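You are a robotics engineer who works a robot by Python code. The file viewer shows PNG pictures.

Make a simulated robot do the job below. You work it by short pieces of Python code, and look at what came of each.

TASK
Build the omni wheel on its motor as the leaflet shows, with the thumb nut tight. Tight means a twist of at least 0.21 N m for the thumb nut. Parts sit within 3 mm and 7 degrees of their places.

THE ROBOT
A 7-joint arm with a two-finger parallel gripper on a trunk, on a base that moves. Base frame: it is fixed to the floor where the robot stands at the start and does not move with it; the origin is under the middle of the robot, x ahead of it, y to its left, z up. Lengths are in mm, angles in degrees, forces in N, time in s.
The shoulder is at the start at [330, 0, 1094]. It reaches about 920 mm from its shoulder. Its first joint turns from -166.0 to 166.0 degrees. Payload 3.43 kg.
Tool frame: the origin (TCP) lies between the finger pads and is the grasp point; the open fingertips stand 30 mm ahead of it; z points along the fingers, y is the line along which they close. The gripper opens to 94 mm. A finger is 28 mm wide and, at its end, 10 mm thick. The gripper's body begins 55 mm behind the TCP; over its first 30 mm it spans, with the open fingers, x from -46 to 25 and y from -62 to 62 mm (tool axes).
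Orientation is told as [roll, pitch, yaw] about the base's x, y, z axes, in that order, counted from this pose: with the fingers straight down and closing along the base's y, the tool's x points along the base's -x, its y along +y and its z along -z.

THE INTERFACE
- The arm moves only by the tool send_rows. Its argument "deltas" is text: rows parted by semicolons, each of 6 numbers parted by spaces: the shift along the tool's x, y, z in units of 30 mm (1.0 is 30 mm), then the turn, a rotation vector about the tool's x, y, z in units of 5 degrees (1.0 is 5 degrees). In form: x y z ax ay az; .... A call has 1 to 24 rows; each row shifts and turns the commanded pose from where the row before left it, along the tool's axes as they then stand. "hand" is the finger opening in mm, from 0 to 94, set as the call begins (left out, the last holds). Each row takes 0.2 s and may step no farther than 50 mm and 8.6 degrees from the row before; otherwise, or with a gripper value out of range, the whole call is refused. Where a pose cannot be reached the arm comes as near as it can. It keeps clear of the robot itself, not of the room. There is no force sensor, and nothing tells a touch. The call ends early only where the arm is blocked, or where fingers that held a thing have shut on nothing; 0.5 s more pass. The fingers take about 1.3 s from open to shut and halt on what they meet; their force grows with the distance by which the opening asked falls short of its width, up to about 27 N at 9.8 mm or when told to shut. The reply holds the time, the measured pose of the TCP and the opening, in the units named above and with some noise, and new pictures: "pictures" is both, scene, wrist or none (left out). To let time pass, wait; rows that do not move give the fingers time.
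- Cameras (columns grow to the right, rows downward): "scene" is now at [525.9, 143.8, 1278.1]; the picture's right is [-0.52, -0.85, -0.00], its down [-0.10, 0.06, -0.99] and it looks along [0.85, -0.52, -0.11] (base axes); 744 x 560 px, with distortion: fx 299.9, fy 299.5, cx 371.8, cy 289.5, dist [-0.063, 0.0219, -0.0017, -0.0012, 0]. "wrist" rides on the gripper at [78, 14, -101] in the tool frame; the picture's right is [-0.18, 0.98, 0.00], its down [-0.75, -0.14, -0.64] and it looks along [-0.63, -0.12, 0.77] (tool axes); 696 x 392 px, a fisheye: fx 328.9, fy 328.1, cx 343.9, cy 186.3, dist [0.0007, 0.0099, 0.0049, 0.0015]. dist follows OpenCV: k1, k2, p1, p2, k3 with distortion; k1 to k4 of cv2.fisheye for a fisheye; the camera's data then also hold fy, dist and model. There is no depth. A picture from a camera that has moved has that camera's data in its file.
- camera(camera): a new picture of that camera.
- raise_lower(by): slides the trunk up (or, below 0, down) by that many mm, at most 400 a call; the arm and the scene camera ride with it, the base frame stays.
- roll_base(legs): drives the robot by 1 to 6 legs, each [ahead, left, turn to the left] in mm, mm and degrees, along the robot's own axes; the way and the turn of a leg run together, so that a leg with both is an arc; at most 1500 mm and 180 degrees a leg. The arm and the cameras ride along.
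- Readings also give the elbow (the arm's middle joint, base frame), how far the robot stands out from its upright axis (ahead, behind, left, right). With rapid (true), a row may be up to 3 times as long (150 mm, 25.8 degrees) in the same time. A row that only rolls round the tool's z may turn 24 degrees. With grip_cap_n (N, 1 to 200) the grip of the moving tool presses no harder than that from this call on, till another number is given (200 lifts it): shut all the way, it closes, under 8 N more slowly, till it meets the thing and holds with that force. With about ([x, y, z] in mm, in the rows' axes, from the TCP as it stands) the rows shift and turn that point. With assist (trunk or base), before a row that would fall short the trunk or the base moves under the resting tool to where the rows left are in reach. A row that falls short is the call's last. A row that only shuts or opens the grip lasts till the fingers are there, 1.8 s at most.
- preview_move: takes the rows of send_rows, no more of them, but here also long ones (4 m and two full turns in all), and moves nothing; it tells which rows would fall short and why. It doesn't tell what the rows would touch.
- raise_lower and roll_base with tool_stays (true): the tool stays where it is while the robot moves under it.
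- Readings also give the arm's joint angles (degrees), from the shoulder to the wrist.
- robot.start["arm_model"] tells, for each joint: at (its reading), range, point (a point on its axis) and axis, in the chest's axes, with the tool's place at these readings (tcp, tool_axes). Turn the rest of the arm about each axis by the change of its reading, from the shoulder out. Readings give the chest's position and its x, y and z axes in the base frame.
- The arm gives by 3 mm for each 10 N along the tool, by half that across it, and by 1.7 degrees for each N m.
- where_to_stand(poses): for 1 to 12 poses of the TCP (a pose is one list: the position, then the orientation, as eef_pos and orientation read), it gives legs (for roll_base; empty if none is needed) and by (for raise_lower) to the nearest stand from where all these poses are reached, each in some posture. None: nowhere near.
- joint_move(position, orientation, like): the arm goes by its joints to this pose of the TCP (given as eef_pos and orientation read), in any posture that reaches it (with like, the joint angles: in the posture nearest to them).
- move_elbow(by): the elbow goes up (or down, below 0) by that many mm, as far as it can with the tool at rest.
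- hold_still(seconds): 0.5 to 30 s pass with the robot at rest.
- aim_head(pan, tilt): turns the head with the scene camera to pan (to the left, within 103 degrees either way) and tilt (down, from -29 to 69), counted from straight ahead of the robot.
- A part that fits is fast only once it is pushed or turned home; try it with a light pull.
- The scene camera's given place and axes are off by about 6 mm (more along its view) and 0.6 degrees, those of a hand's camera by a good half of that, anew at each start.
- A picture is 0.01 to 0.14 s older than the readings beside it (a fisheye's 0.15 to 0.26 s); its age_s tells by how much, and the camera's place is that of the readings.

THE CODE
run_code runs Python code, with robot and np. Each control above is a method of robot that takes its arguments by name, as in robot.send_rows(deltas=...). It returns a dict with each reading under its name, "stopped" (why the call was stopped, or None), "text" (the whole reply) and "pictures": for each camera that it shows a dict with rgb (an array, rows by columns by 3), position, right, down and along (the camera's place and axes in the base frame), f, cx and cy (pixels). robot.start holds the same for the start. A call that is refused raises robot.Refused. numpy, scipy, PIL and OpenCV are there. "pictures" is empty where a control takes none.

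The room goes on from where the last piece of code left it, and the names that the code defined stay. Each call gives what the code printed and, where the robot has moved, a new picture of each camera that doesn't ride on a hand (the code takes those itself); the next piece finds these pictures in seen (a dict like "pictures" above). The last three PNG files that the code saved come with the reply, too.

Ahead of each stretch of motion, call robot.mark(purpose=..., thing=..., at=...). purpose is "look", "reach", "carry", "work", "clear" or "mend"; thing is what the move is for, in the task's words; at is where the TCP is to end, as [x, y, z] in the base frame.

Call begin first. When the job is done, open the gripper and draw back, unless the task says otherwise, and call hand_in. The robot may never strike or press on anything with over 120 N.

Request:
begin()

```text
The code runs in /workdir/runs/start0.
time: 0.0
eef_pos: [296.6, -585.3, 1078.5]
orientation: [0.0, -0.1, 0.0]
gripper_width: 94.1
joint angles: [127.0, 94.9, -65.1, 85.0, 93.1, -115.2, -40.3]
elbow: [132.8, -315.6, 1139.9]
trunk travel left (down, up): [-289.0, 321.0]
robot x, y, heading: [-0.1, 0.8, 0.1]
stands out: [544.0, 450.0, 319.0, 647.0]
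chest position: [330.4, -0.7, 1095.0]
chest axes: [[1.0, 0.0, 0.0], [0.0, 1.0, 0.0001], [0.0, -0.0001, 1.0]]
head pan, tilt: [-31.3, 6.5]
at 0 s; pictures: scene
```

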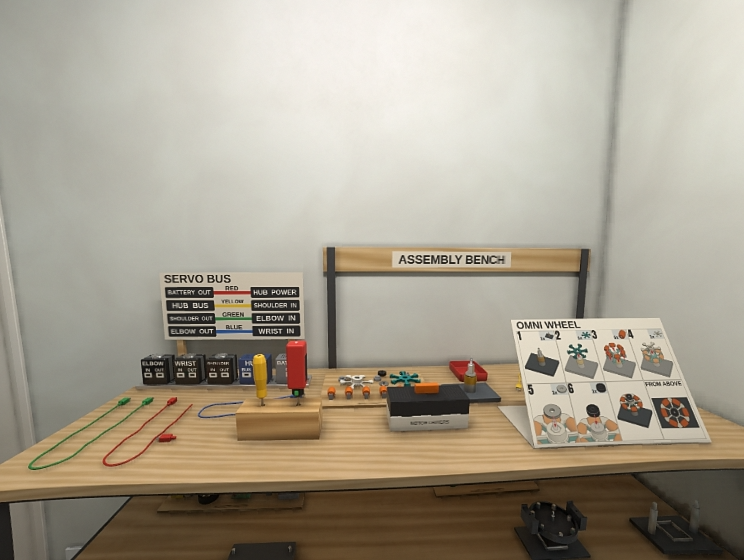

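```python
from PIL import Image
import cv2
print(robot.start.keys())
for k,v in robot.start.items():
    if k not in('pictures',): print(k,v)
p=robot.start['pictures']['scene']
print({k:v for k,v in p.items() if k!='rgb'})
def crop(p,box,s,name):
    im=Image.fromarray(p['rgb'] if isinstance(p,dict) else p).crop(box)
    im=im.resize((int(im.width*s),int(im.height*s)),Image.LANCZOS); im.save(name)
crop(p,(490,305,720,455),6,'a.png')
crop(p,(300,330,530,445),6,'b.png')
w=robot.camera(camera='wrist')
print(w['text'])
Image.fromarray(w['pictures']['wrist']['rgb']).save('c.png')
```

```text
dict_keys(['stopped', 'text', 'time', 'eef_pos', 'orientation', 'gripper_width', 'joint angles', 'elbow', 'trunk travel left (down, up)', 'robot x, y, heading', 'stands out', 'chest position', 'chest axes', 'head pan, tilt', 'pictures', 'arm_model'])
stopped None
text time: 0.0
eef_pos: [296.6, -585.3, 1078.5]
orientation: [0.0, -0.1, 0.0]
gripper_width: 94.1
joint angles: [127.0, 94.9, -65.1, 85.0, 93.1, -115.2, -40.3]
elbow: [132.8, -315.6, 1139.9]
trunk travel left (down, up): [-289.0, 321.0]
robot x, y, heading: [-0.1, 0.8, 0.1]
stands out: [544.0, 450.0, 319.0, 647.0]
chest position: [330.4, -0.7, 1095.0]
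chest axes: [[1.0, 0.0, 0.0], [0.0, 1.0, 0.0001], [0.0, -0.0001, 1.0]]
head pan, tilt: [-31.3, 6.5]
time 0.0
eef_pos [296.6, -585.3, 1078.5]
orientation [0.0, -0.1, 0.0]
gripper_width 94.1
joint angles [127.0, 94.9, -65.1, 85.0, 93.1, -115.2, -40.3]
elbow [132.8, -315.6, 1139.9]
trunk travel left (down, up) [-289.0, 321.0]
robot x, y, heading [-0.1, 0.8, 0.1]
stands out [544.0, 450.0, 319.0, 647.0]
chest position [330.4, -0.7, 1095.0]
chest axes [[1.0, 0.0, 0.0], [0.0, 1.0, 0.0001], [0.0, -0.0001, 1.0]]
head pan, tilt [-31.3, 6.5]
arm_model {'at': [126.99, 94.94, -65.11, 84.96, 93.1, -115.17, -40.25], 'range': [[-164.0, 164.0], [-66.0, 124.0], [-147.0, 147.0], [2.0, 147.0], [-164.0, 164.0], [-115.0, 115.0], [-172.0, 172.0]], 'point': [[-0.1, 0.1, 100.2], [-0.1, 0.1, 0.2], [-66.8, -88.4, 9.8], [-194.4, -314.5, 47.9], [-146.6, -404.1, 94.5], [-33.8, -584.2, 189.7], [-33.8, -584.2, 119.7]], 'axis': [[0.0, -0.0001, -1.0], [-0.7988, 0.6016, -0.0001], [-0.5994, -0.7958, 0.0861], [-0.2893, 0.3157, 0.9037], [0.6907, -0.5847, 0.4254], [-0.6461, -0.7632, 0.0], [0.0001, -0.0001, -1.0]], 'slides': [False, False, False, False, False, False, False], 'tcp': [-33.8, -584.3, -15.3], 'tool_axes': [[-1.0, 0.0, -0.0001], [0.0, 1.0, -0.0001], [0.0001, -0.0001, -1.0]]}
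{'position': array([ 525.9,  143.8, 1278.1]), 'right': array([-5.198e-01, -8.543e-01, -1.000e-04]), 'down': array([-0.0971,  0.0592, -0.9935]), 'along': array([ 0.8488, -0.5164, -0.1137]), 'f': 299.9, 'cx': 371.8, 'cy': 289.5, 'fy': 299.5, 'dist': array([-0.063 ,  0.0219, -0.0017, -0.0012,  0.    ]), 'model': 'radial', 'age_s': 0.13}
taken
at 0 s; pictures: a.png, b.png, c.png
```

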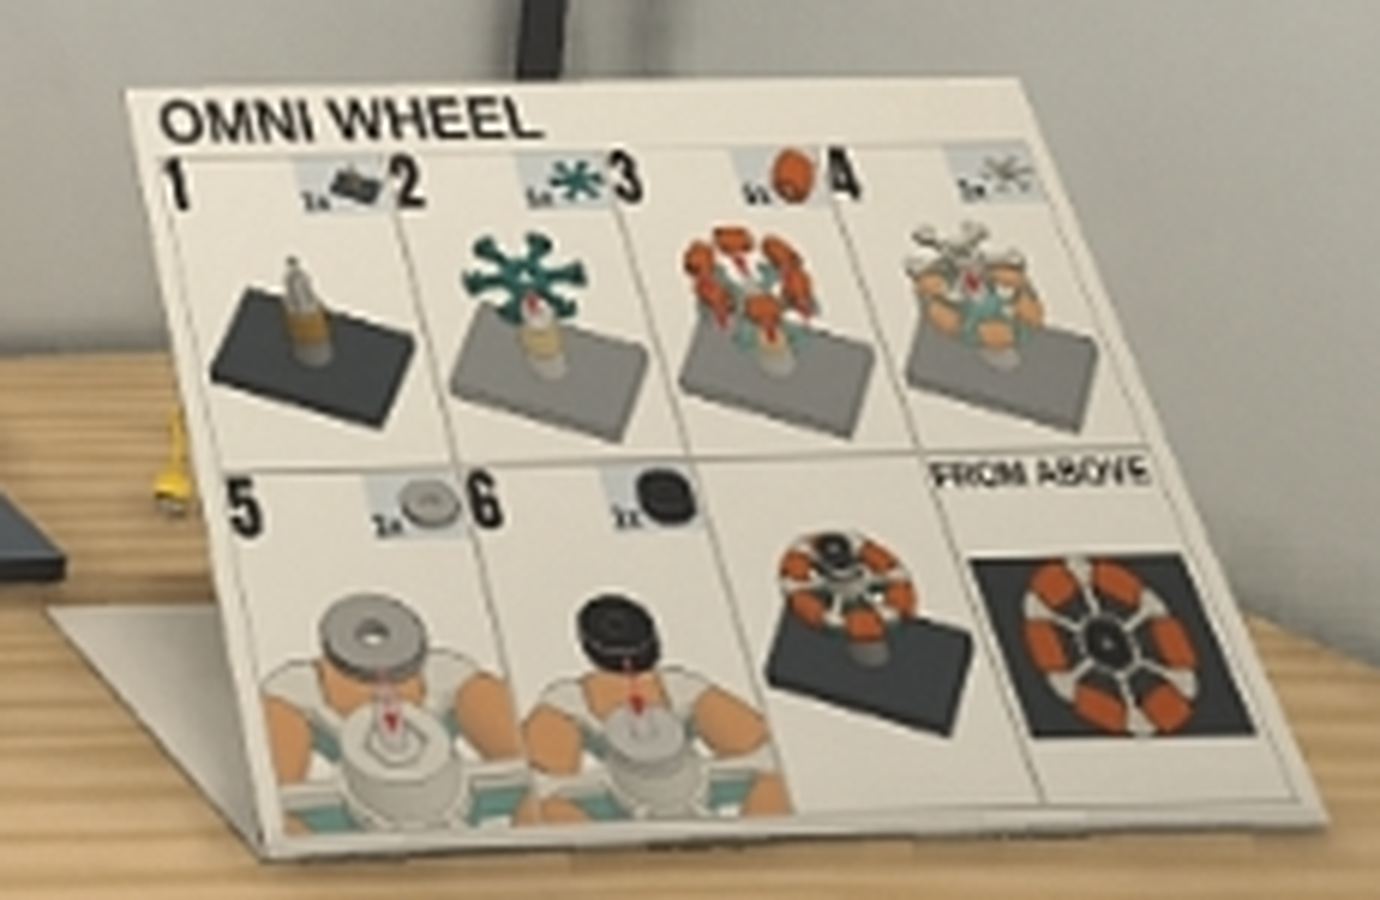

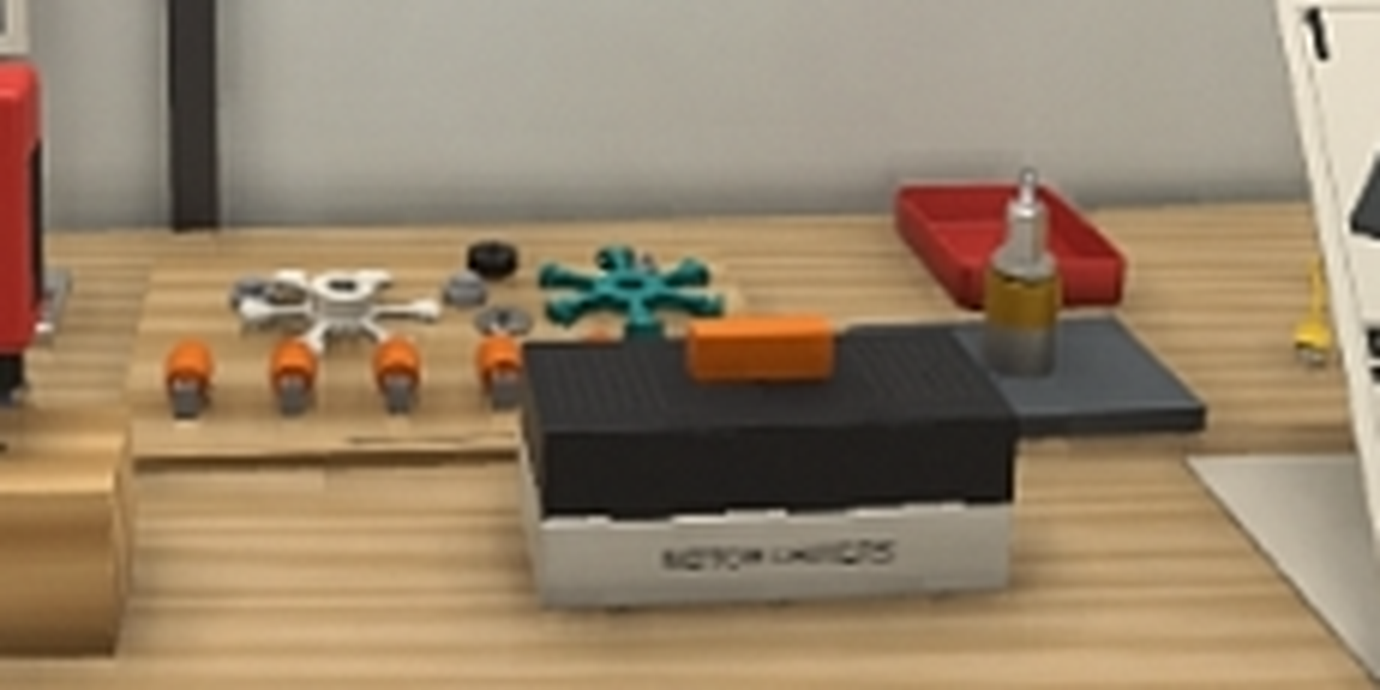

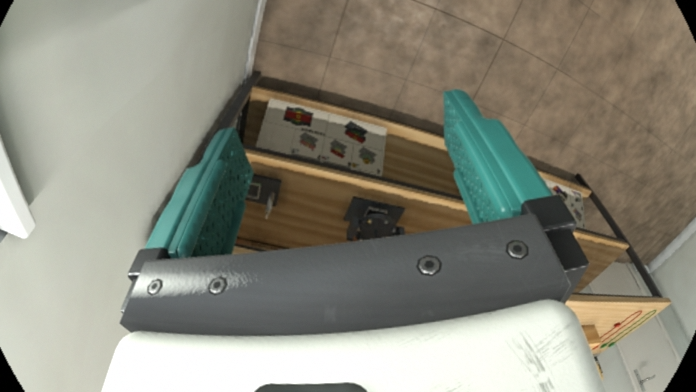

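```python
from scipy.spatial.transform import Rotation as Rot
from scipy.optimize import least_squares
np.set_printoptions(precision=2,suppress=True,linewidth=150)
def Kof(p): return np.array([[p['f'],0,p['cx']],[0,p['fy'],p['cy']],[0,0,1.]])
def Rof(p):
    M=np.array([p['right'],p['down'],p['along']],float).T
    U,_,V=np.linalg.svd(M); return U@V
def ray(p,uv):
    uv=np.array(uv,float).reshape(-1,1,2)
    if p['model']=='radial': n=cv2.undistortPointsIter(uv,Kof(p),np.array(p['dist'],float),None,None,(3,50,1e-9))
    else: n=cv2.fisheye.undistortPoints(uv,Kof(p),np.array(p['dist'],float))
    n=n.reshape(-1,2); d=np.c_[n,np.ones(len(n))]@Rof(p).T
    return (d/np.linalg.norm(d,axis=1)[:,None]).squeeze()
def proj(p,X):
    X=(np.array(X,float).reshape(-1,3)-p['position'])@Rof(p)
    if p['model']=='radial': u,_=cv2.projectPoints(X.reshape(-1,1,3),np.zeros(3),np.zeros(3),Kof(p),np.array(p['dist'],float))
    else: u,_=cv2.fisheye.projectPoints(X.reshape(-1,1,3),np.zeros(3),np.zeros(3),Kof(p),np.array(p['dist'],float))
    return u.reshape(-1,2).squeeze()
def onz(p,uv,z):
    d=ray(p,uv).reshape(-1,3); o=np.array(p['position'])
    return (o+d*((z-o[2])/d[:,2])[:,None]).squeeze()
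def tri(obs):
    A=np.zeros((3,3));b=np.zeros(3)
    for p,uv in obs:
        d=ray(p,uv);M=np.eye(3)-np.outer(d,d);A+=M;b+=M@p['position']
    X=np.linalg.solve(A,b)
    return X,[np.round(proj(p,X)-uv,1) for p,uv in obs]
s0=p; w0=w['pictures']['wrist']
print({k:v for k,v in w0.items() if k!='rgb'})
print(tri([(s0,(30,468)),(w0,(657,311))]))
print(tri([(s0,(106,464)),(w0,(640,311))]))
crop(w0,(560,260,696,392),6,'a.png')
for z in (900,950,1000):
    print(z,onz(s0,[(5,490),(372,478),(740,458),(150,372),(330,368),(510,364),(471,392),(340,398),(535,448),(711,443)],z))
```

```text
{'position': array([ 219.2, -570.6, 1179.7]), 'right': array([0.18, 0.98, 0.  ]), 'down': array([ 0.75, -0.14,  0.64]), 'along': array([ 0.63, -0.12, -0.77]), 'f': 328.9, 'cx': 343.9, 'cy': 186.3, 'fy': 328.1, 'dist': array([0.  , 0.01, 0.  , 0.  ]), 'model': 'fisheye', 'age_s': 0.211}
(array([1317.92,  445.77,  862.9 ]), [array([-0.4,  0.6]), array([-0. ,  0.3])])
(array([1273.86,  327.6 ,  851.26]), [array([-0.5,  1.1]), array([-0.1,  0.5])])
900 [[1200.19  427.77  900.  ]
 [ 918.94  -96.    900.  ]
 [ 592.12 -707.55  900.  ]
 [1684.52  288.48  900.  ]
 [1427.3  -239.59  900.  ]
 [1125.12 -788.78  900.  ]
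 [1052.63 -500.52  900.  ]
 [1213.99 -175.71  900.  ]
 [ 814.08 -410.25  900.  ]
 [ 628.71 -727.03  900.  ]]
950 [[1111.02  390.22  950.  ]
 [ 866.97  -64.28  950.  ]
 [ 583.37 -594.96  950.  ]
 [1531.3   269.35  950.  ]
 [1308.1  -188.89  950.  ]
 [1045.88 -665.46  950.  ]
 [ 982.98 -415.31  950.  ]
 [1123.   -133.46  950.  ]
 [ 775.97 -336.99  950.  ]
 [ 615.12 -611.87  950.  ]]
1000 [[1021.85  352.66 1000.  ]
 [ 814.99  -32.57 1000.  ]
 [ 574.61 -482.38 1000.  ]
 [1378.09  250.22 1000.  ]
 [1188.9  -138.19 1000.  ]
 [ 966.64 -542.13 1000.  ]
 [ 913.32 -330.11 1000.  ]
 [1032.01  -91.2  1000.  ]
 [ 737.86 -263.72 1000.  ]
 [ 601.52 -496.71 1000.  ]]
at 0 s; pictures: a.png
```

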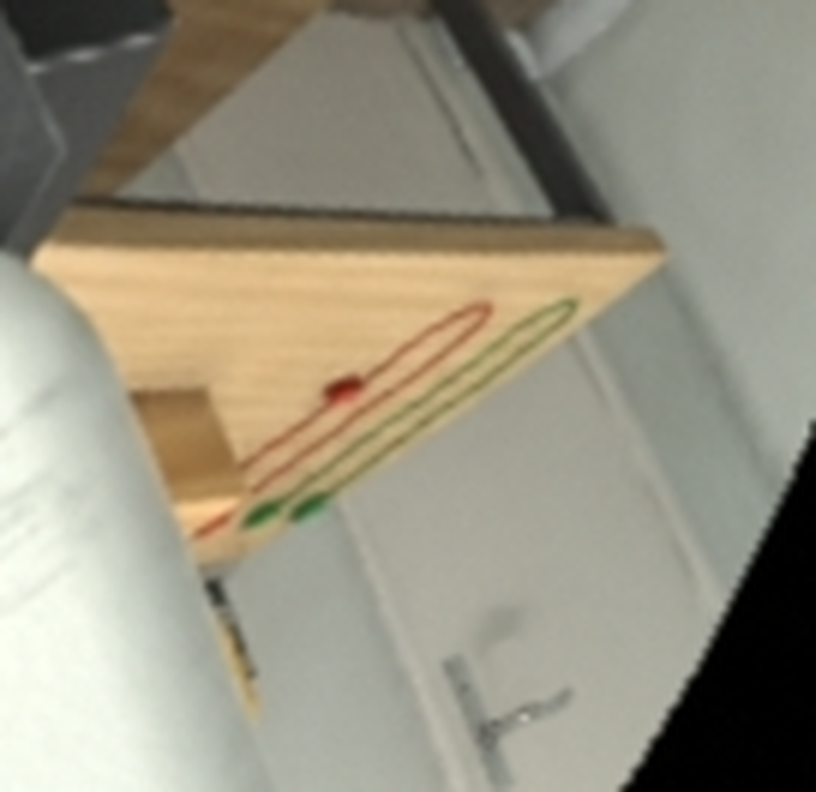

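```python
Z=860
pts=onz(s0,[(332,398),(410,396),(357,384),(382,375),(405,382),(471,392)],Z)
print(pts)
print(onz(w0,[(255,75),(583,178)],0))
poses=[[*q[:2],z,0,0,-28] for q in pts for z in (895,1050)]
print(robot.where_to_stand(poses=poses))
robot.mark(purpose='look',thing='floor before the bench',at=[296.6,-585.3,1078.5])
r=robot.aim_head(pan=-28,tilt=50)
print(r['text']); s1=r['pictures']['scene']
print({k:v for k,v in s1.items() if k!='rgb'})
```

```text
[[1298.86 -189.24  860.  ]
 [1189.   -393.53  860.  ]
 [1346.88 -299.18  860.  ]
 [1366.84 -409.88  860.  ]
 [1277.15 -442.43  860.  ]
 [1108.36 -568.68  860.  ]]
[[ 579.7  -983.54    0.  ]
 [1376.56  565.1     0.  ]]
{'stopped': None, 'text': 'legs: [[525.0, -225.0, 0.0]]\nby: 0.0', 'legs': [[525.0, -225.0, 0.0]], 'by': 0.0, 'pictures': {}}
time: 1.5
eef_pos: [296.6, -585.3, 1078.5]
orientation: [0.0, -0.1, 0.0]
gripper_width: 94.1
joint angles: [127.0, 94.9, -65.1, 85.0, 93.1, -115.2, -40.3]
elbow: [132.8, -315.6, 1139.9]
trunk travel left (down, up): [-289.0, 321.0]
robot x, y, heading: [-0.1, 0.8, 0.1]
stands out: [555.0, 450.0, 319.0, 647.0]
chest position: [330.4, -0.7, 1095.0]
chest axes: [[1.0, 0.0, 0.0], [0.0, 1.0, 0.0001], [0.0, -0.0001, 1.0]]
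head pan, tilt: [-27.9, 50.0]
{'position': array([ 513.5,  157. , 1206.9]), 'right': array([-0.47, -0.88, -0.  ]), 'down': array([-0.68,  0.36, -0.64]), 'along': array([ 0.57, -0.3 , -0.77]), 'f': 299.9, 'cx': 371.8, 'cy': 289.5, 'fy': 299.5, 'dist': array([-0.06,  0.02, -0.  , -0.  ,  0.  ]), 'model': 'radial', 'age_s': 0.136}
at 2 s; pictures: scene
```

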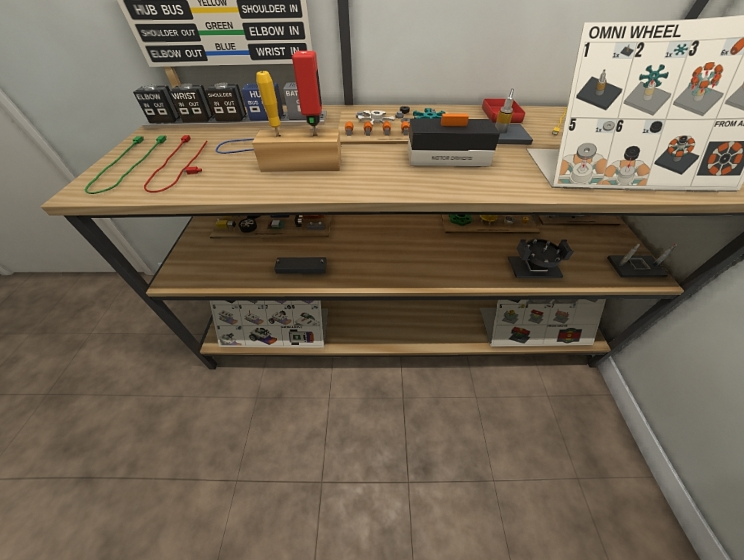

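```python
print(s1['right'],repr(s1['right'].tolist()))
feet=onz(s1,[(213,368),(592,366)],0); print(feet)
print('wall',onz(s1,[(600,372),(720,555)],0))
e=onz(s1,[(43,207),(372,206),(735,204)],860); print(e)
d=e[0]-e[2]; print(np.degrees(np.arctan2(d[1],d[0]))-90); d=feet[0]-feet[1];print(np.degrees(np.arctan2(d[1],d[0]))-90)
th=np.radians(-28.0); N=np.array([np.cos(th),np.sin(th),0]); T=np.array([-np.sin(th),np.cos(th),0]); UP=np.array([0,0,1.])
B=np.array([N,T,UP])
print('feet',feet@B.T,'edge',e@B.T,'wall',onz(s1,[(600,372),(720,555)],0)@B.T)
for nm,a,b in [('leaf TL',(511,320),(585,23)),('leaf BL',(535,448),(555,187)),('red top',(296,342),(304,53)),('stud',(471,358),(512,89)),('box',(426,385),(455,115)),('post',(332,368),(348,104))]:
    X,er=tri([(s0,a),(s1,b)]); print(nm,X@B.T,er)
print(onz(s0,[(535,448),(711,443),(237,440),(320,439),(390,431),(468,428),(332,368),(471,392),(332,399)],860)@B.T)
am=robot.start['arm_model']
def fk(q,full=False):
    R=np.eye(3);t=np.zeros(3);P=[]
    for i in range(7):
        pt=np.array(am['point'][i]);ax=np.array(am['axis'][i]);ax=ax/np.linalg.norm(ax)
        P.append(R@pt+t)
        Ri=Rot.from_rotvec(ax*np.radians(q[i]-am['at'][i])).as_matrix()
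        t=t+R@(pt-Ri@pt);R=R@Ri
    pos=R@np.array(am['tcp'])+t; Rt=R@np.array(am['tool_axes']).T
    return (pos,Rt,np.array(P)) if full else (pos,Rt)
print(fk([0]*7,True))
crop(s1,(540,10,744,200),6,'a.png')
```

```text
[-0.47 -0.88 -0.  ] [-0.468, -0.8837, -0.0001]
[[1336.77  506.92    0.  ]
 [ 555.48 -975.1     0.  ]]
wall [[ 518.97 -981.86    0.  ]
 [ -36.97 -763.      0.  ]]
[[1285.62  518.24  860.  ]
 [ 962.18  -81.07  860.  ]
 [ 618.42 -766.15  860.  ]]
-27.450732784558447
-27.797325813972968
feet [[ 942.31 1075.15    0.  ]
 [ 948.24 -600.18    0.  ]] edge [[ 891.84 1061.14  860.  ]
 [ 887.62  380.14  860.  ]
 [ 905.71 -386.14  860.  ]] wall [[ 919.18 -623.29    0.  ]
 [ 325.56 -691.04    0.  ]]
leaf TL [1107.13  -19.27 1116.43] [array([-0., -0.]), array([0.1, 0. ])]
leaf BL [952.81 -11.18 868.68] [array([1.1, 0.3]), array([-1. , -0.3])]
red top [1129.16  519.47 1063.46] [array([0.4, 0. ]), array([-0.5, -0.1])]
stud [1244.42   24.32  970.04] [array([0., 0.]), array([-0., -0.])]
box [1089.41  198.53  959.84] [array([0.4, 0.1]), array([-0.5, -0.1])]
post [1519.54  463.31  842.95] [array([0.1, 0. ]), array([-0.1, -0. ])]
[[ 965.83  -17.48  860.  ]
 [ 949.29 -423.    860.  ]
 [1036.93  644.61  860.  ]
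 [1034.57  455.66  860.  ]
 [1057.61  291.71  860.  ]
 [1055.42  100.32  860.  ]
 [1475.6   460.03  860.  ]
 [1245.6    18.23  860.  ]
 [1229.38  442.24  860.  ]]
(array([  -0.17,  -64.7 , -904.68]), array([[-1., -0., -0.],
       [-0.,  1., -0.],
       [ 0., -0., -1.]]), array([[  -0.1 ,    0.1 ,  100.2 ],
       [  -0.11,    0.08,    0.2 ],
       [  -0.1 ,    0.04, -111.04],
       [  37.47,    0.05, -370.73],
       [  -0.11,    0.03, -475.96],
       [  -0.11,  -64.58, -699.68],
       [  -0.13,  -64.59, -769.68]]))
at 2 s; pictures: a.png
```

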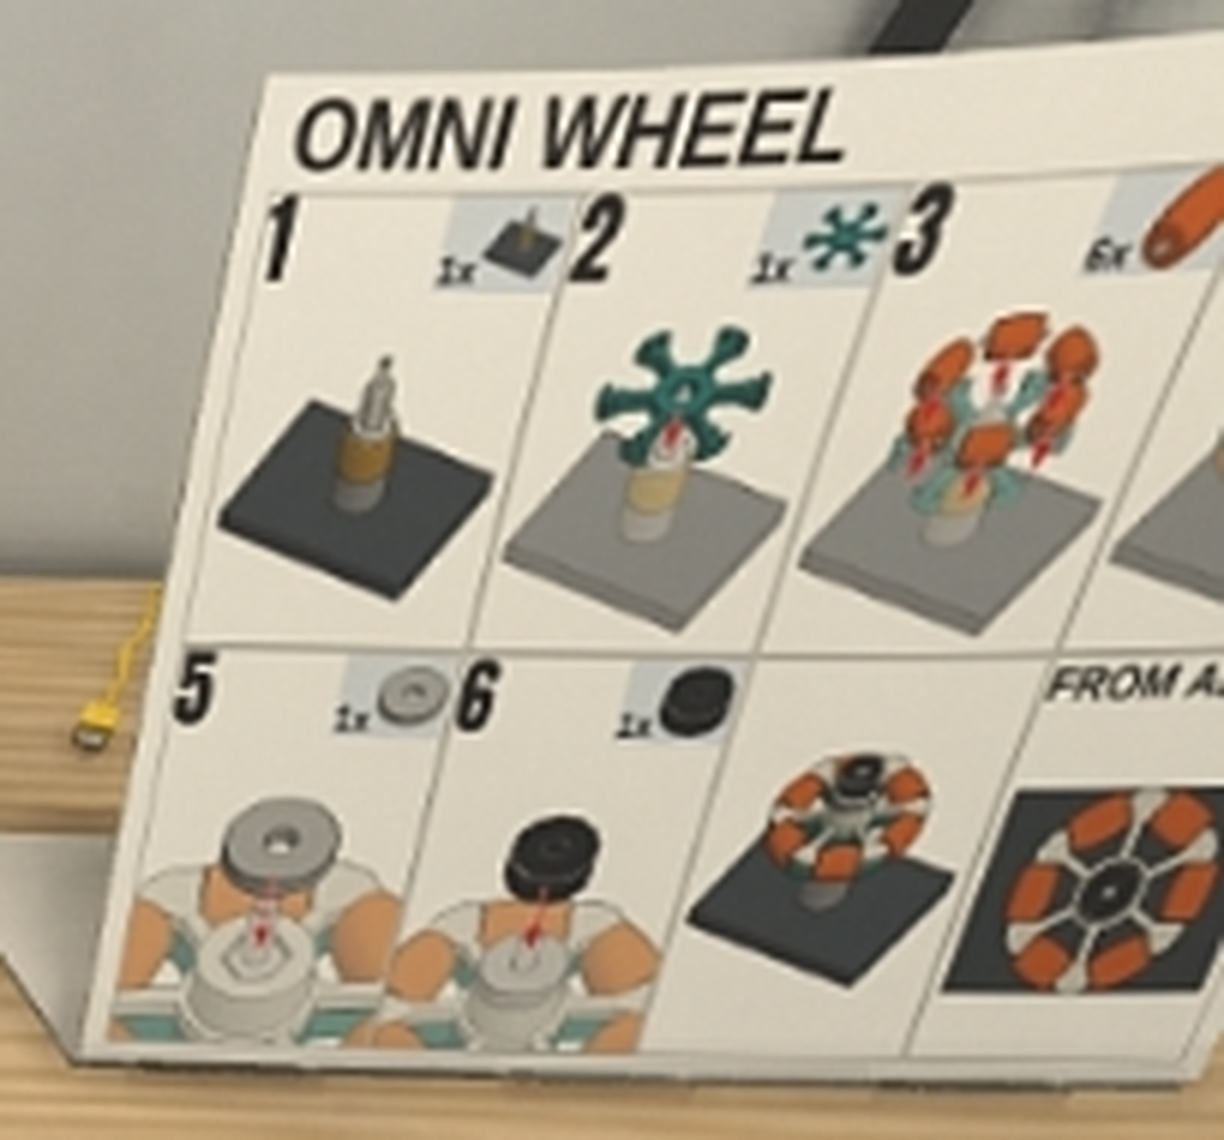

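```python
goal=460*N+150*T
h=th/2; al=np.array([[np.cos(-h),-np.sin(-h)],[np.sin(-h),np.cos(-h)]])@goal[:2]/(np.sin(h)/h)
print(goal,al)
robot.mark(purpose='reach',thing='omni wheel parts on the bench',at=(goal+296.6*N-585.3*T+1078.5*UP).tolist())
r=robot.roll_base(legs=[[float(al[0]),float(al[1]),-28.0]])
print(r['text']); s2=robot.camera(camera='scene')['pictures']['scene']
print(s2['position']@B.T)
```

```text
[476.58 -83.51   0.  ] [487.46  34.6 ]
time: 5.4
eef_pos: [466.7, -741.1, 1078.6]
orientation: [0.0, 0.1, -28.1]
gripper_width: 94.1
joint angles: [127.0, 94.9, -65.1, 84.9, 93.1, -115.2, -40.3]
elbow: [451.4, -426.9, 1141.7]
trunk travel left (down, up): [-289.0, 321.0]
robot x, y, heading: [478.4, -83.2, -28.0]
stands out: [555.0, 450.0, 319.0, 647.0]
chest position: [770.8, -241.3, 1093.8]
chest axes: [[0.8824, -0.4705, 0.0001], [0.4705, 0.8824, 0.0001], [-0.0001, -0.0001, 1.0]]
head pan, tilt: [-27.9, 50.0]
[ 977.76  306.06 1206.9 ]
at 5 s; pictures: scene
```

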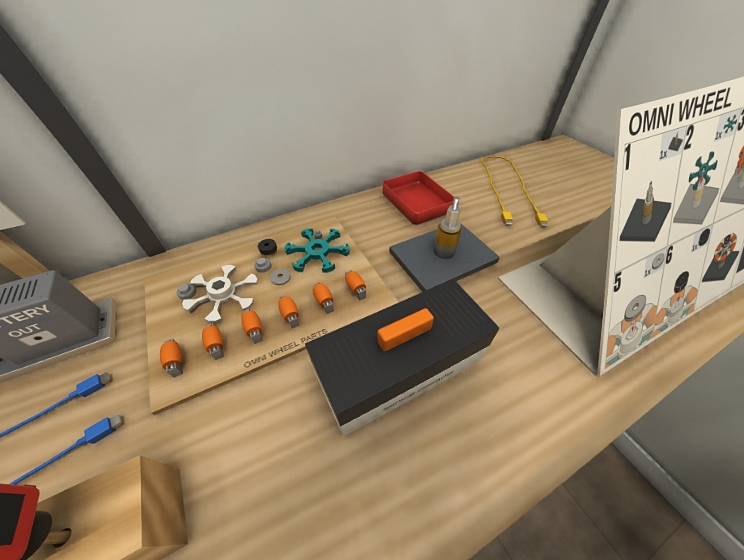

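```python
def snap(cam,n=6):
    ps=[robot.camera(camera=cam)['pictures'][cam] for _ in range(n)]
    q=dict(ps[-1]); q['rgbf']=np.mean([x['rgb'].astype(np.float32) for x in ps],0); q['rgb']=q['rgbf'].round().astype(np.uint8)
    for k in ('position','right','down','along'): q[k]=np.mean([x[k] for x in ps],0)
    return q
s2=snap('scene',8)
crop(s2,(140,210,400,400),6,'a.png')
crop(s2,(380,170,510,300),8,'b.png')
crop(s2,(590,70,744,380),4,'c.png')
```

```text
at 5 s; pictures: a.png, b.png, c.png
```

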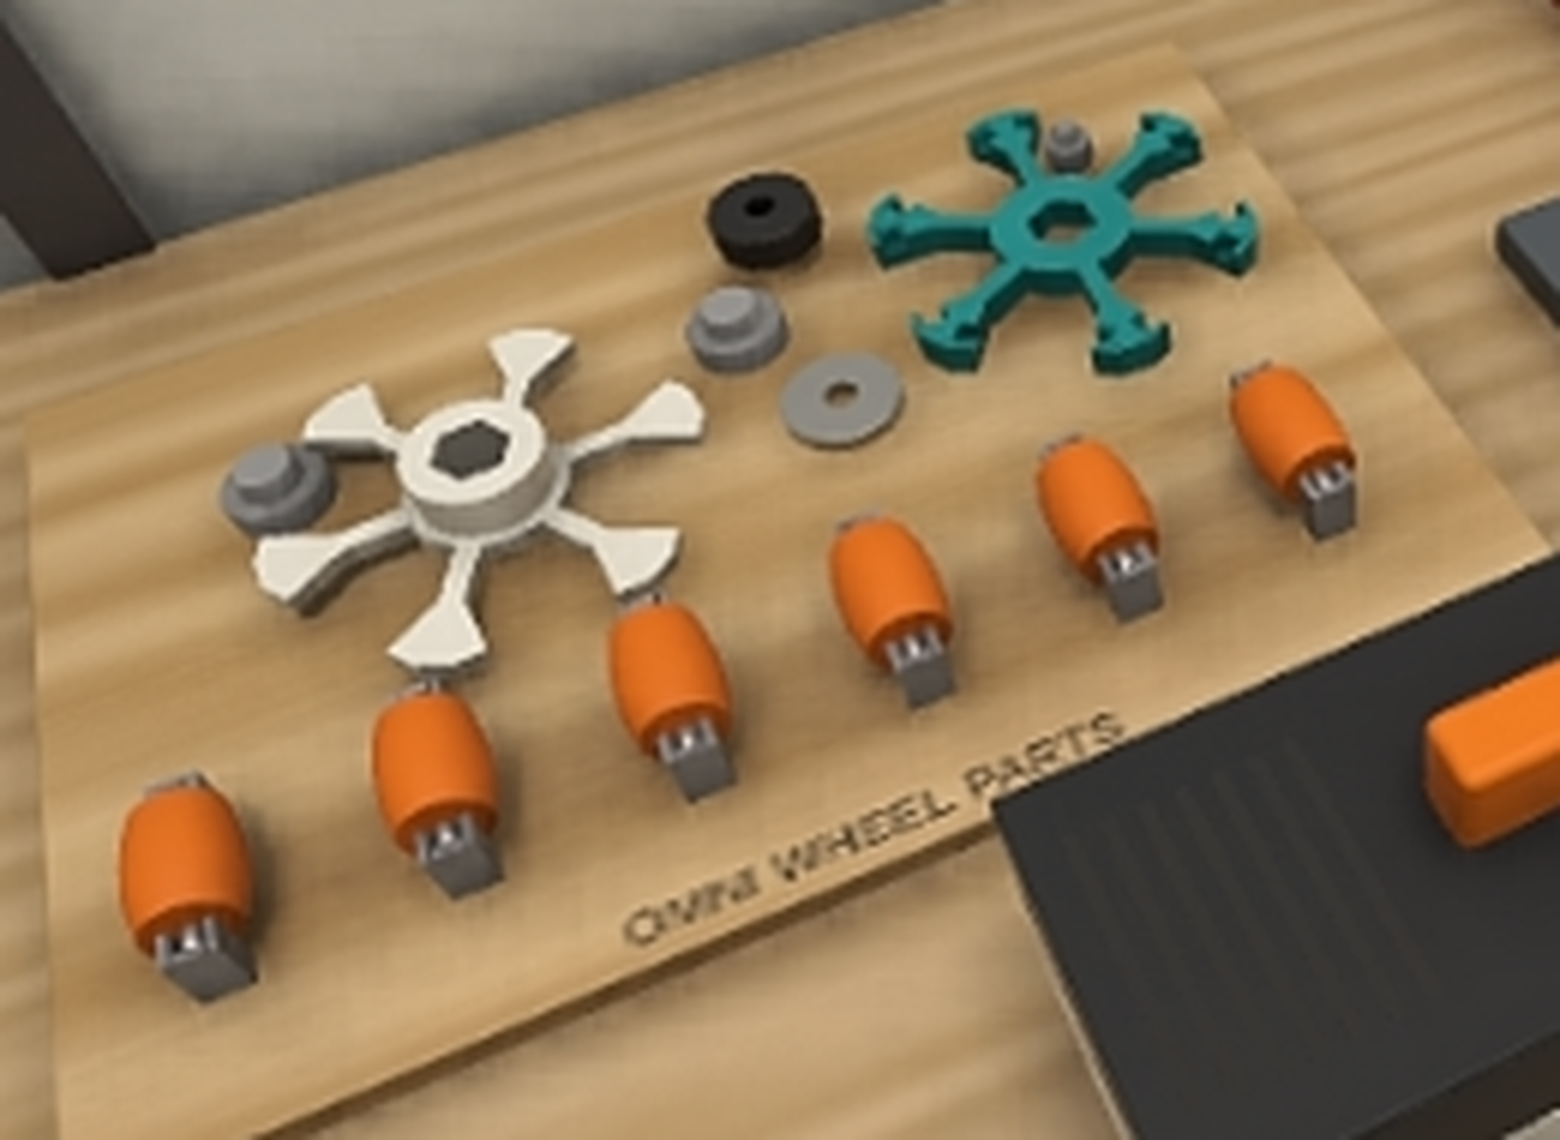

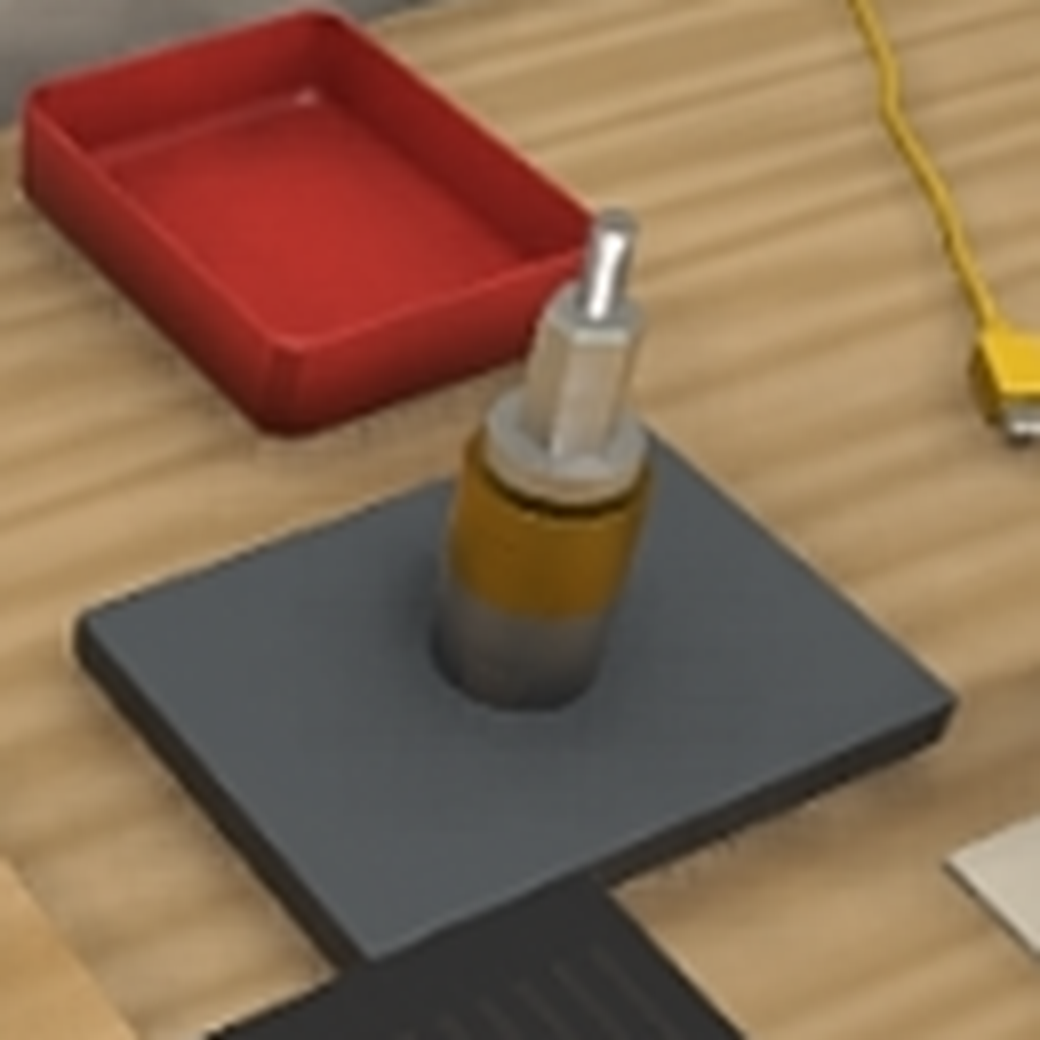

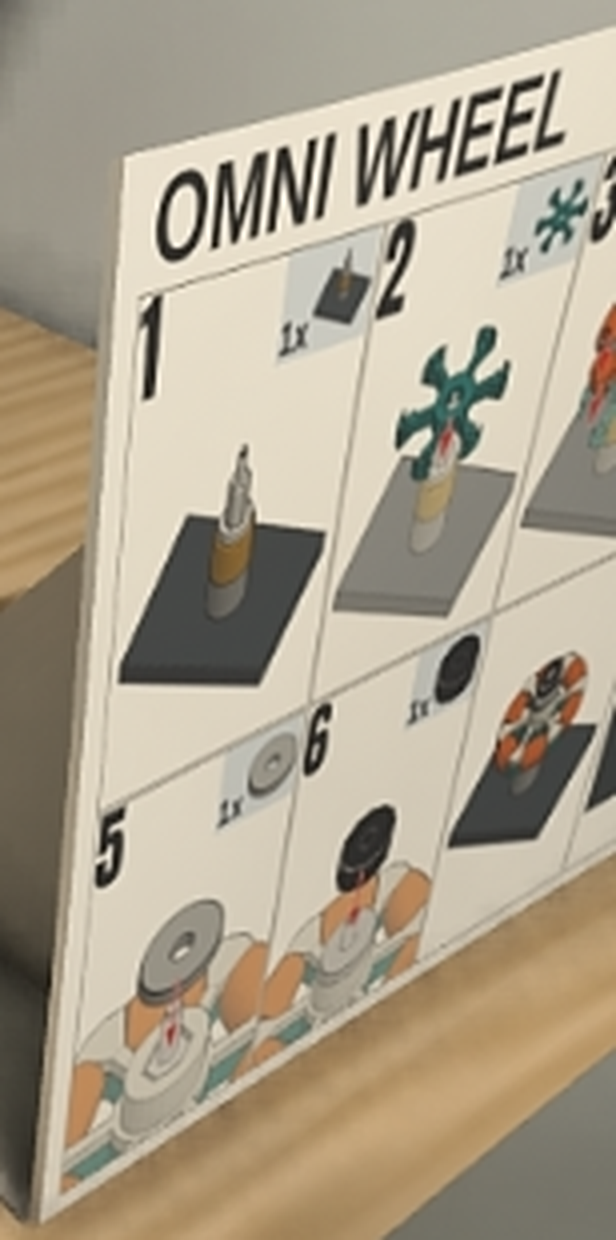

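```python
def tob(p):
    if p.get('b'): return p
    q=dict(p)
    for k in ('position','right','down','along'): q[k]=B@np.array(p[k],float)
    q['b']=True; return q
s0,s1,s2=tob(s0),tob(s1),tob(s2)
A2=lambda x,y:(140+x/6-.5,210+y/6-.5); B2=lambda x,y:(380+x/8-.5,170+y/8-.5); A0=lambda x,y:(300+x/6-.5,330+y/6-.5)
for nm,a,b in [('white',A0(342,285),A2(470,448)),('teal',A0(630,283),A2(1060,217)),('washer',A0(503,318),A2(841,394)),('nut',A0(492,249),A2(760,205)),('post1',A0(464,276),A2(731,303)),
  ('stud',A0(1028,172),B2(616,220)),('plateFR',A0(1205,406),B2(957,700)),('plateBL',A0(847,326),B2(78,620)),('roll1',A0(188,362),A2(187,865)),('roll3',A0(397,360),A2(670,672)),('boardFL',A0(118,458),(152.5,411))]:
    print(nm,*tri([(s0,a),(s2,b)]))
print('leafTL',tri([(s0,(510.5,319.5)),(s2,(620,108.5))]),tri([(s0,(534,447)),(s2,(599,374))]))
R0=np.diag([-1.,1,-1])
def Rt(yaw,pitch=0,roll=0): return Rot.from_euler('xyz',[roll,pitch,yaw],degrees=True).as_matrix()@R0
lo,hi=np.array(am['range']).T
def ik(pos,R,q0,ch,w=0.02):
    def f(q):
        p_,R_=fk(q); return np.r_[p_-(np.array(pos)-ch),np.degrees(Rot.from_matrix(R_@R.T).as_rotvec())*5,(q-q0)*w]
    s=least_squares(f,np.clip(q0,lo+.1,hi-.1),bounds=(lo,hi)); return s.x,np.linalg.norm(s.fun[:6])
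ch=B@np.array(r['chest position']); print(ch,B@np.array(r['eef_pos']))
for dz in (100,200,300):
    c=ch+[0,0,dz]; q=np.array(r['joint angles']); P=B@np.array(r['eef_pos'])+[0,0,dz]; y0=0
    print('dz',dz)
    for tgt,yw in [([1200,100,1200],0),([1350,200,900],0),([1245,22,960],0),([1250,440,900],0),([1245,22,960],60),([1245,22,960],-60)]:
        for s in np.linspace(0,1,8)[1:]:
            q,e=ik(P+(np.array(tgt)-P)*s,Rt(y0+(yw-y0)*s),q,c)
        P=np.array(tgt);y0=yw
        print(tgt,q.round(),round(e,1),'elbow',(fk(q,True)[2][3]+c).round())
```

```text
white [1329.77  370.24  884.44] [array([-0.2, -0.1]), array([0.5, 0. ])]
teal [1357.61  208.71  869.1 ] [array([-0.5,  0.1]), array([ 0.9, -0.4])]
washer [1323.63  283.48  865.75] [array([-0.3, -0. ]), array([ 0.7, -0.2])]
nut [1390.8   283.49  878.41] [array([-0.3, -0. ]), array([ 0.7, -0.1])]
post1 [1360.3   301.24  874.99] [array([-0.1, -0. ]), array([ 0.2, -0. ])]
stud [1253.12   21.54  966.01] [array([-0.1,  0.1]), array([ 0.2, -0.3])]
plateFR [1195.49  -50.73  863.87] [array([-0.2,  0.2]), array([ 0.3, -0.4])]
plateBL [1302.27   98.94  863.92] [array([-0.4,  0.2]), array([ 0.6, -0.5])]
roll1 [1244.62  445.49  880.96] [array([0.3, 0.2]), array([-1., -0.])]
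roll3 [1246.56  343.27  879.25] [array([-0.1, -0. ]), array([ 0.3, -0. ])]
boardFL [1189.4   476.55  861.55] [array([-0.6, -0.4]), array([ 1.9, -0.1])]
leafTL (array([1130.97,  -31.16, 1112.6 ]), [array([ 0. , -0.1]), array([-0.2,  0.3])]) (array([977.83, -23.21, 853.92]), [array([ 0., -0.]), array([-0.1,  0.1])])
[ 793.86  148.81 1093.8 ] [ 760.   -435.25 1078.6 ]
dz 100
[1200, 100, 1200] [ 68. 122. -72. 121. 126. -87.  57.] 0.0 elbow [ 941. -125. 1399.]
[1350, 200, 900] [  34.   95. -109.   99.   92.  -70.   63.] 0.0 elbow [1119.  -31. 1214.]
[1245, 22, 960] [  65.  105. -106.  121.   95.  -69.   53.] 0.0 elbow [ 978. -164. 1278.]
[1250, 440, 900] [  10.   93. -107.  103.   89.  -73.   93.] 0.0 elbow [1165.  121. 1204.]
[1245, 22, 960] [  65.  104. -105.  121.   95.  -70.   -7.] 0.0 elbow [ 978. -165. 1275.]
[1245, 22, 960] [  64.  108. -108.  121.   97.  -65.  113.] 0.0 elbow [ 982. -155. 1299.]
dz 200
[1200, 100, 1200] [ 66. 106. -79. 130. 110. -88.  66.] 0.0 elbow [ 973. -159. 1405.]
[1350, 200, 900] [  34.   80. -109.   92.   78.  -72.   62.] 0.0 elbow [1114.  -25. 1216.]
[1245, 22, 960] [  65.   89. -111.  118.   79.  -72.   55.] 0.0 elbow [ 983. -172. 1275.]
[1250, 440, 900] [  10.   76. -106.   96.   73.  -77.   90.] 0.0 elbow [1151.  122. 1191.]
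[1245, 22, 960] [  63.   95. -116.  118.   82.  -65.   -4.] 0.0 elbow [ 994. -166. 1307.]
[1245, 22, 960] [  65.   87. -110.  118.   78.  -74.  114.] 0.0 elbow [ 979. -173. 1265.]
dz 300
[1200, 100, 1200] [ 65.  88. -87. 134.  91. -93.  69.] 0.0 elbow [ 987. -170. 1386.]
[1350, 200, 900] [  32.   65. -107.   79.   67.  -70.   55.] 0.0 elbow [1095.    5. 1229.]
[1245, 22, 960] [  65.   74. -115.  109.   66.  -73.   51.] 0.0 elbow [ 972. -156. 1274.]
[1250, 440, 900] [   8.   60. -102.   84.   60.  -76.   82.] 0.0 elbow [1112.  140. 1201.]
[1245, 22, 960] [  60.   84. -123.  109.   71.  -61.   -5.] 0.0 elbow [1002. -154. 1333.]
[1245, 22, 960] [  67.   68. -110.  108.   62.  -79.  108.] 0.0 elbow [ 958. -150. 1244.]
at 5 s; pictures: none, as the robot has not moved
```

```python
robot.mark(purpose='reach',thing='teal lower hub',at=(np.array(r['eef_pos'])+[0,0,200]).tolist())
r=robot.raise_lower(by=200); print(r['text'])
s3=tob(snap('scene',8))
def ortho(p,c,half,z,ppm=6,name=None,grid=10):
    hx,hy=(half,half) if np.isscalar(half) else half
    n=np.arange(-hx,hx,1/ppm); t=np.arange(-hy,hy,1/ppm)
    Tt,Nn=np.meshgrid(c[1]-t,c[0]-n)
    uv=proj(p,np.c_[Nn.ravel(),Tt.ravel(),np.full(Nn.size,z)]).reshape(*Nn.shape,2).astype(np.float32)
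    im=cv2.remap(p['rgb'],uv[...,0],uv[...,1],cv2.INTER_CUBIC)
    if grid:
        o=im.copy()
        for g in np.arange(np.ceil((c[0]-hx)/grid)*grid,c[0]+hx,grid):
            y=int(round((c[0]+hx-g)*ppm)); cv2.line(o,(0,y),(im.shape[1],y),(0,0,255),1); cv2.putText(im,str(int(g)),(2,y-2),0,.4,(255,0,0),1);cv2.putText(o,str(int(g)),(2,y-2),0,.4,(255,0,0),1)
        for g in np.arange(np.ceil((c[1]-hy)/grid)*grid,c[1]+hy,grid):
            x=int(round((c[1]+hy-g)*ppm)); cv2.line(o,(x,0),(x,im.shape[0]),(0,0,255),1); cv2.putText(im,str(int(g)),(x+2,12),0,.4,(255,0,0),1);cv2.putText(o,str(int(g)),(x+2,12),0,.4,(255,0,0),1)
        im=cv2.addWeighted(im,.75,o,.25,0)
    if name: Image.fromarray(im).save(name)
    return im
ortho(s2,(1320,310),(120,180),869,4,'a.png',20)
ortho(s3,(1320,310),(120,180),869,4,'b.png',20)
u=proj(s3,[1253,21,930]); crop(s3,(int(u[0]-35),int(u[1]-35),int(u[0]+35),int(u[1]+35)),12,'c.png')
```

```text
time: 8.2
eef_pos: [466.2, -740.7, 1278.3]
orientation: [0.0, 0.0, -28.1]
gripper_width: 94.1
joint angles: [127.1, 95.1, -65.1, 84.9, 93.3, -115.2, -40.3]
elbow: [452.4, -426.3, 1341.9]
trunk travel left (down, up): [-489.0, 121.0]
robot x, y, heading: [478.2, -83.1, -27.9]
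stands out: [555.0, 450.0, 319.0, 646.0]
chest position: [772.0, -240.9, 1292.3]
chest axes: [[0.8826, -0.4702, 0.0], [0.4702, 0.8826, 0.0001], [0.0, -0.0001, 1.0]]
head pan, tilt: [-27.9, 50.0]
at 8 s; pictures: scene, a.png, b.png, c.png
```

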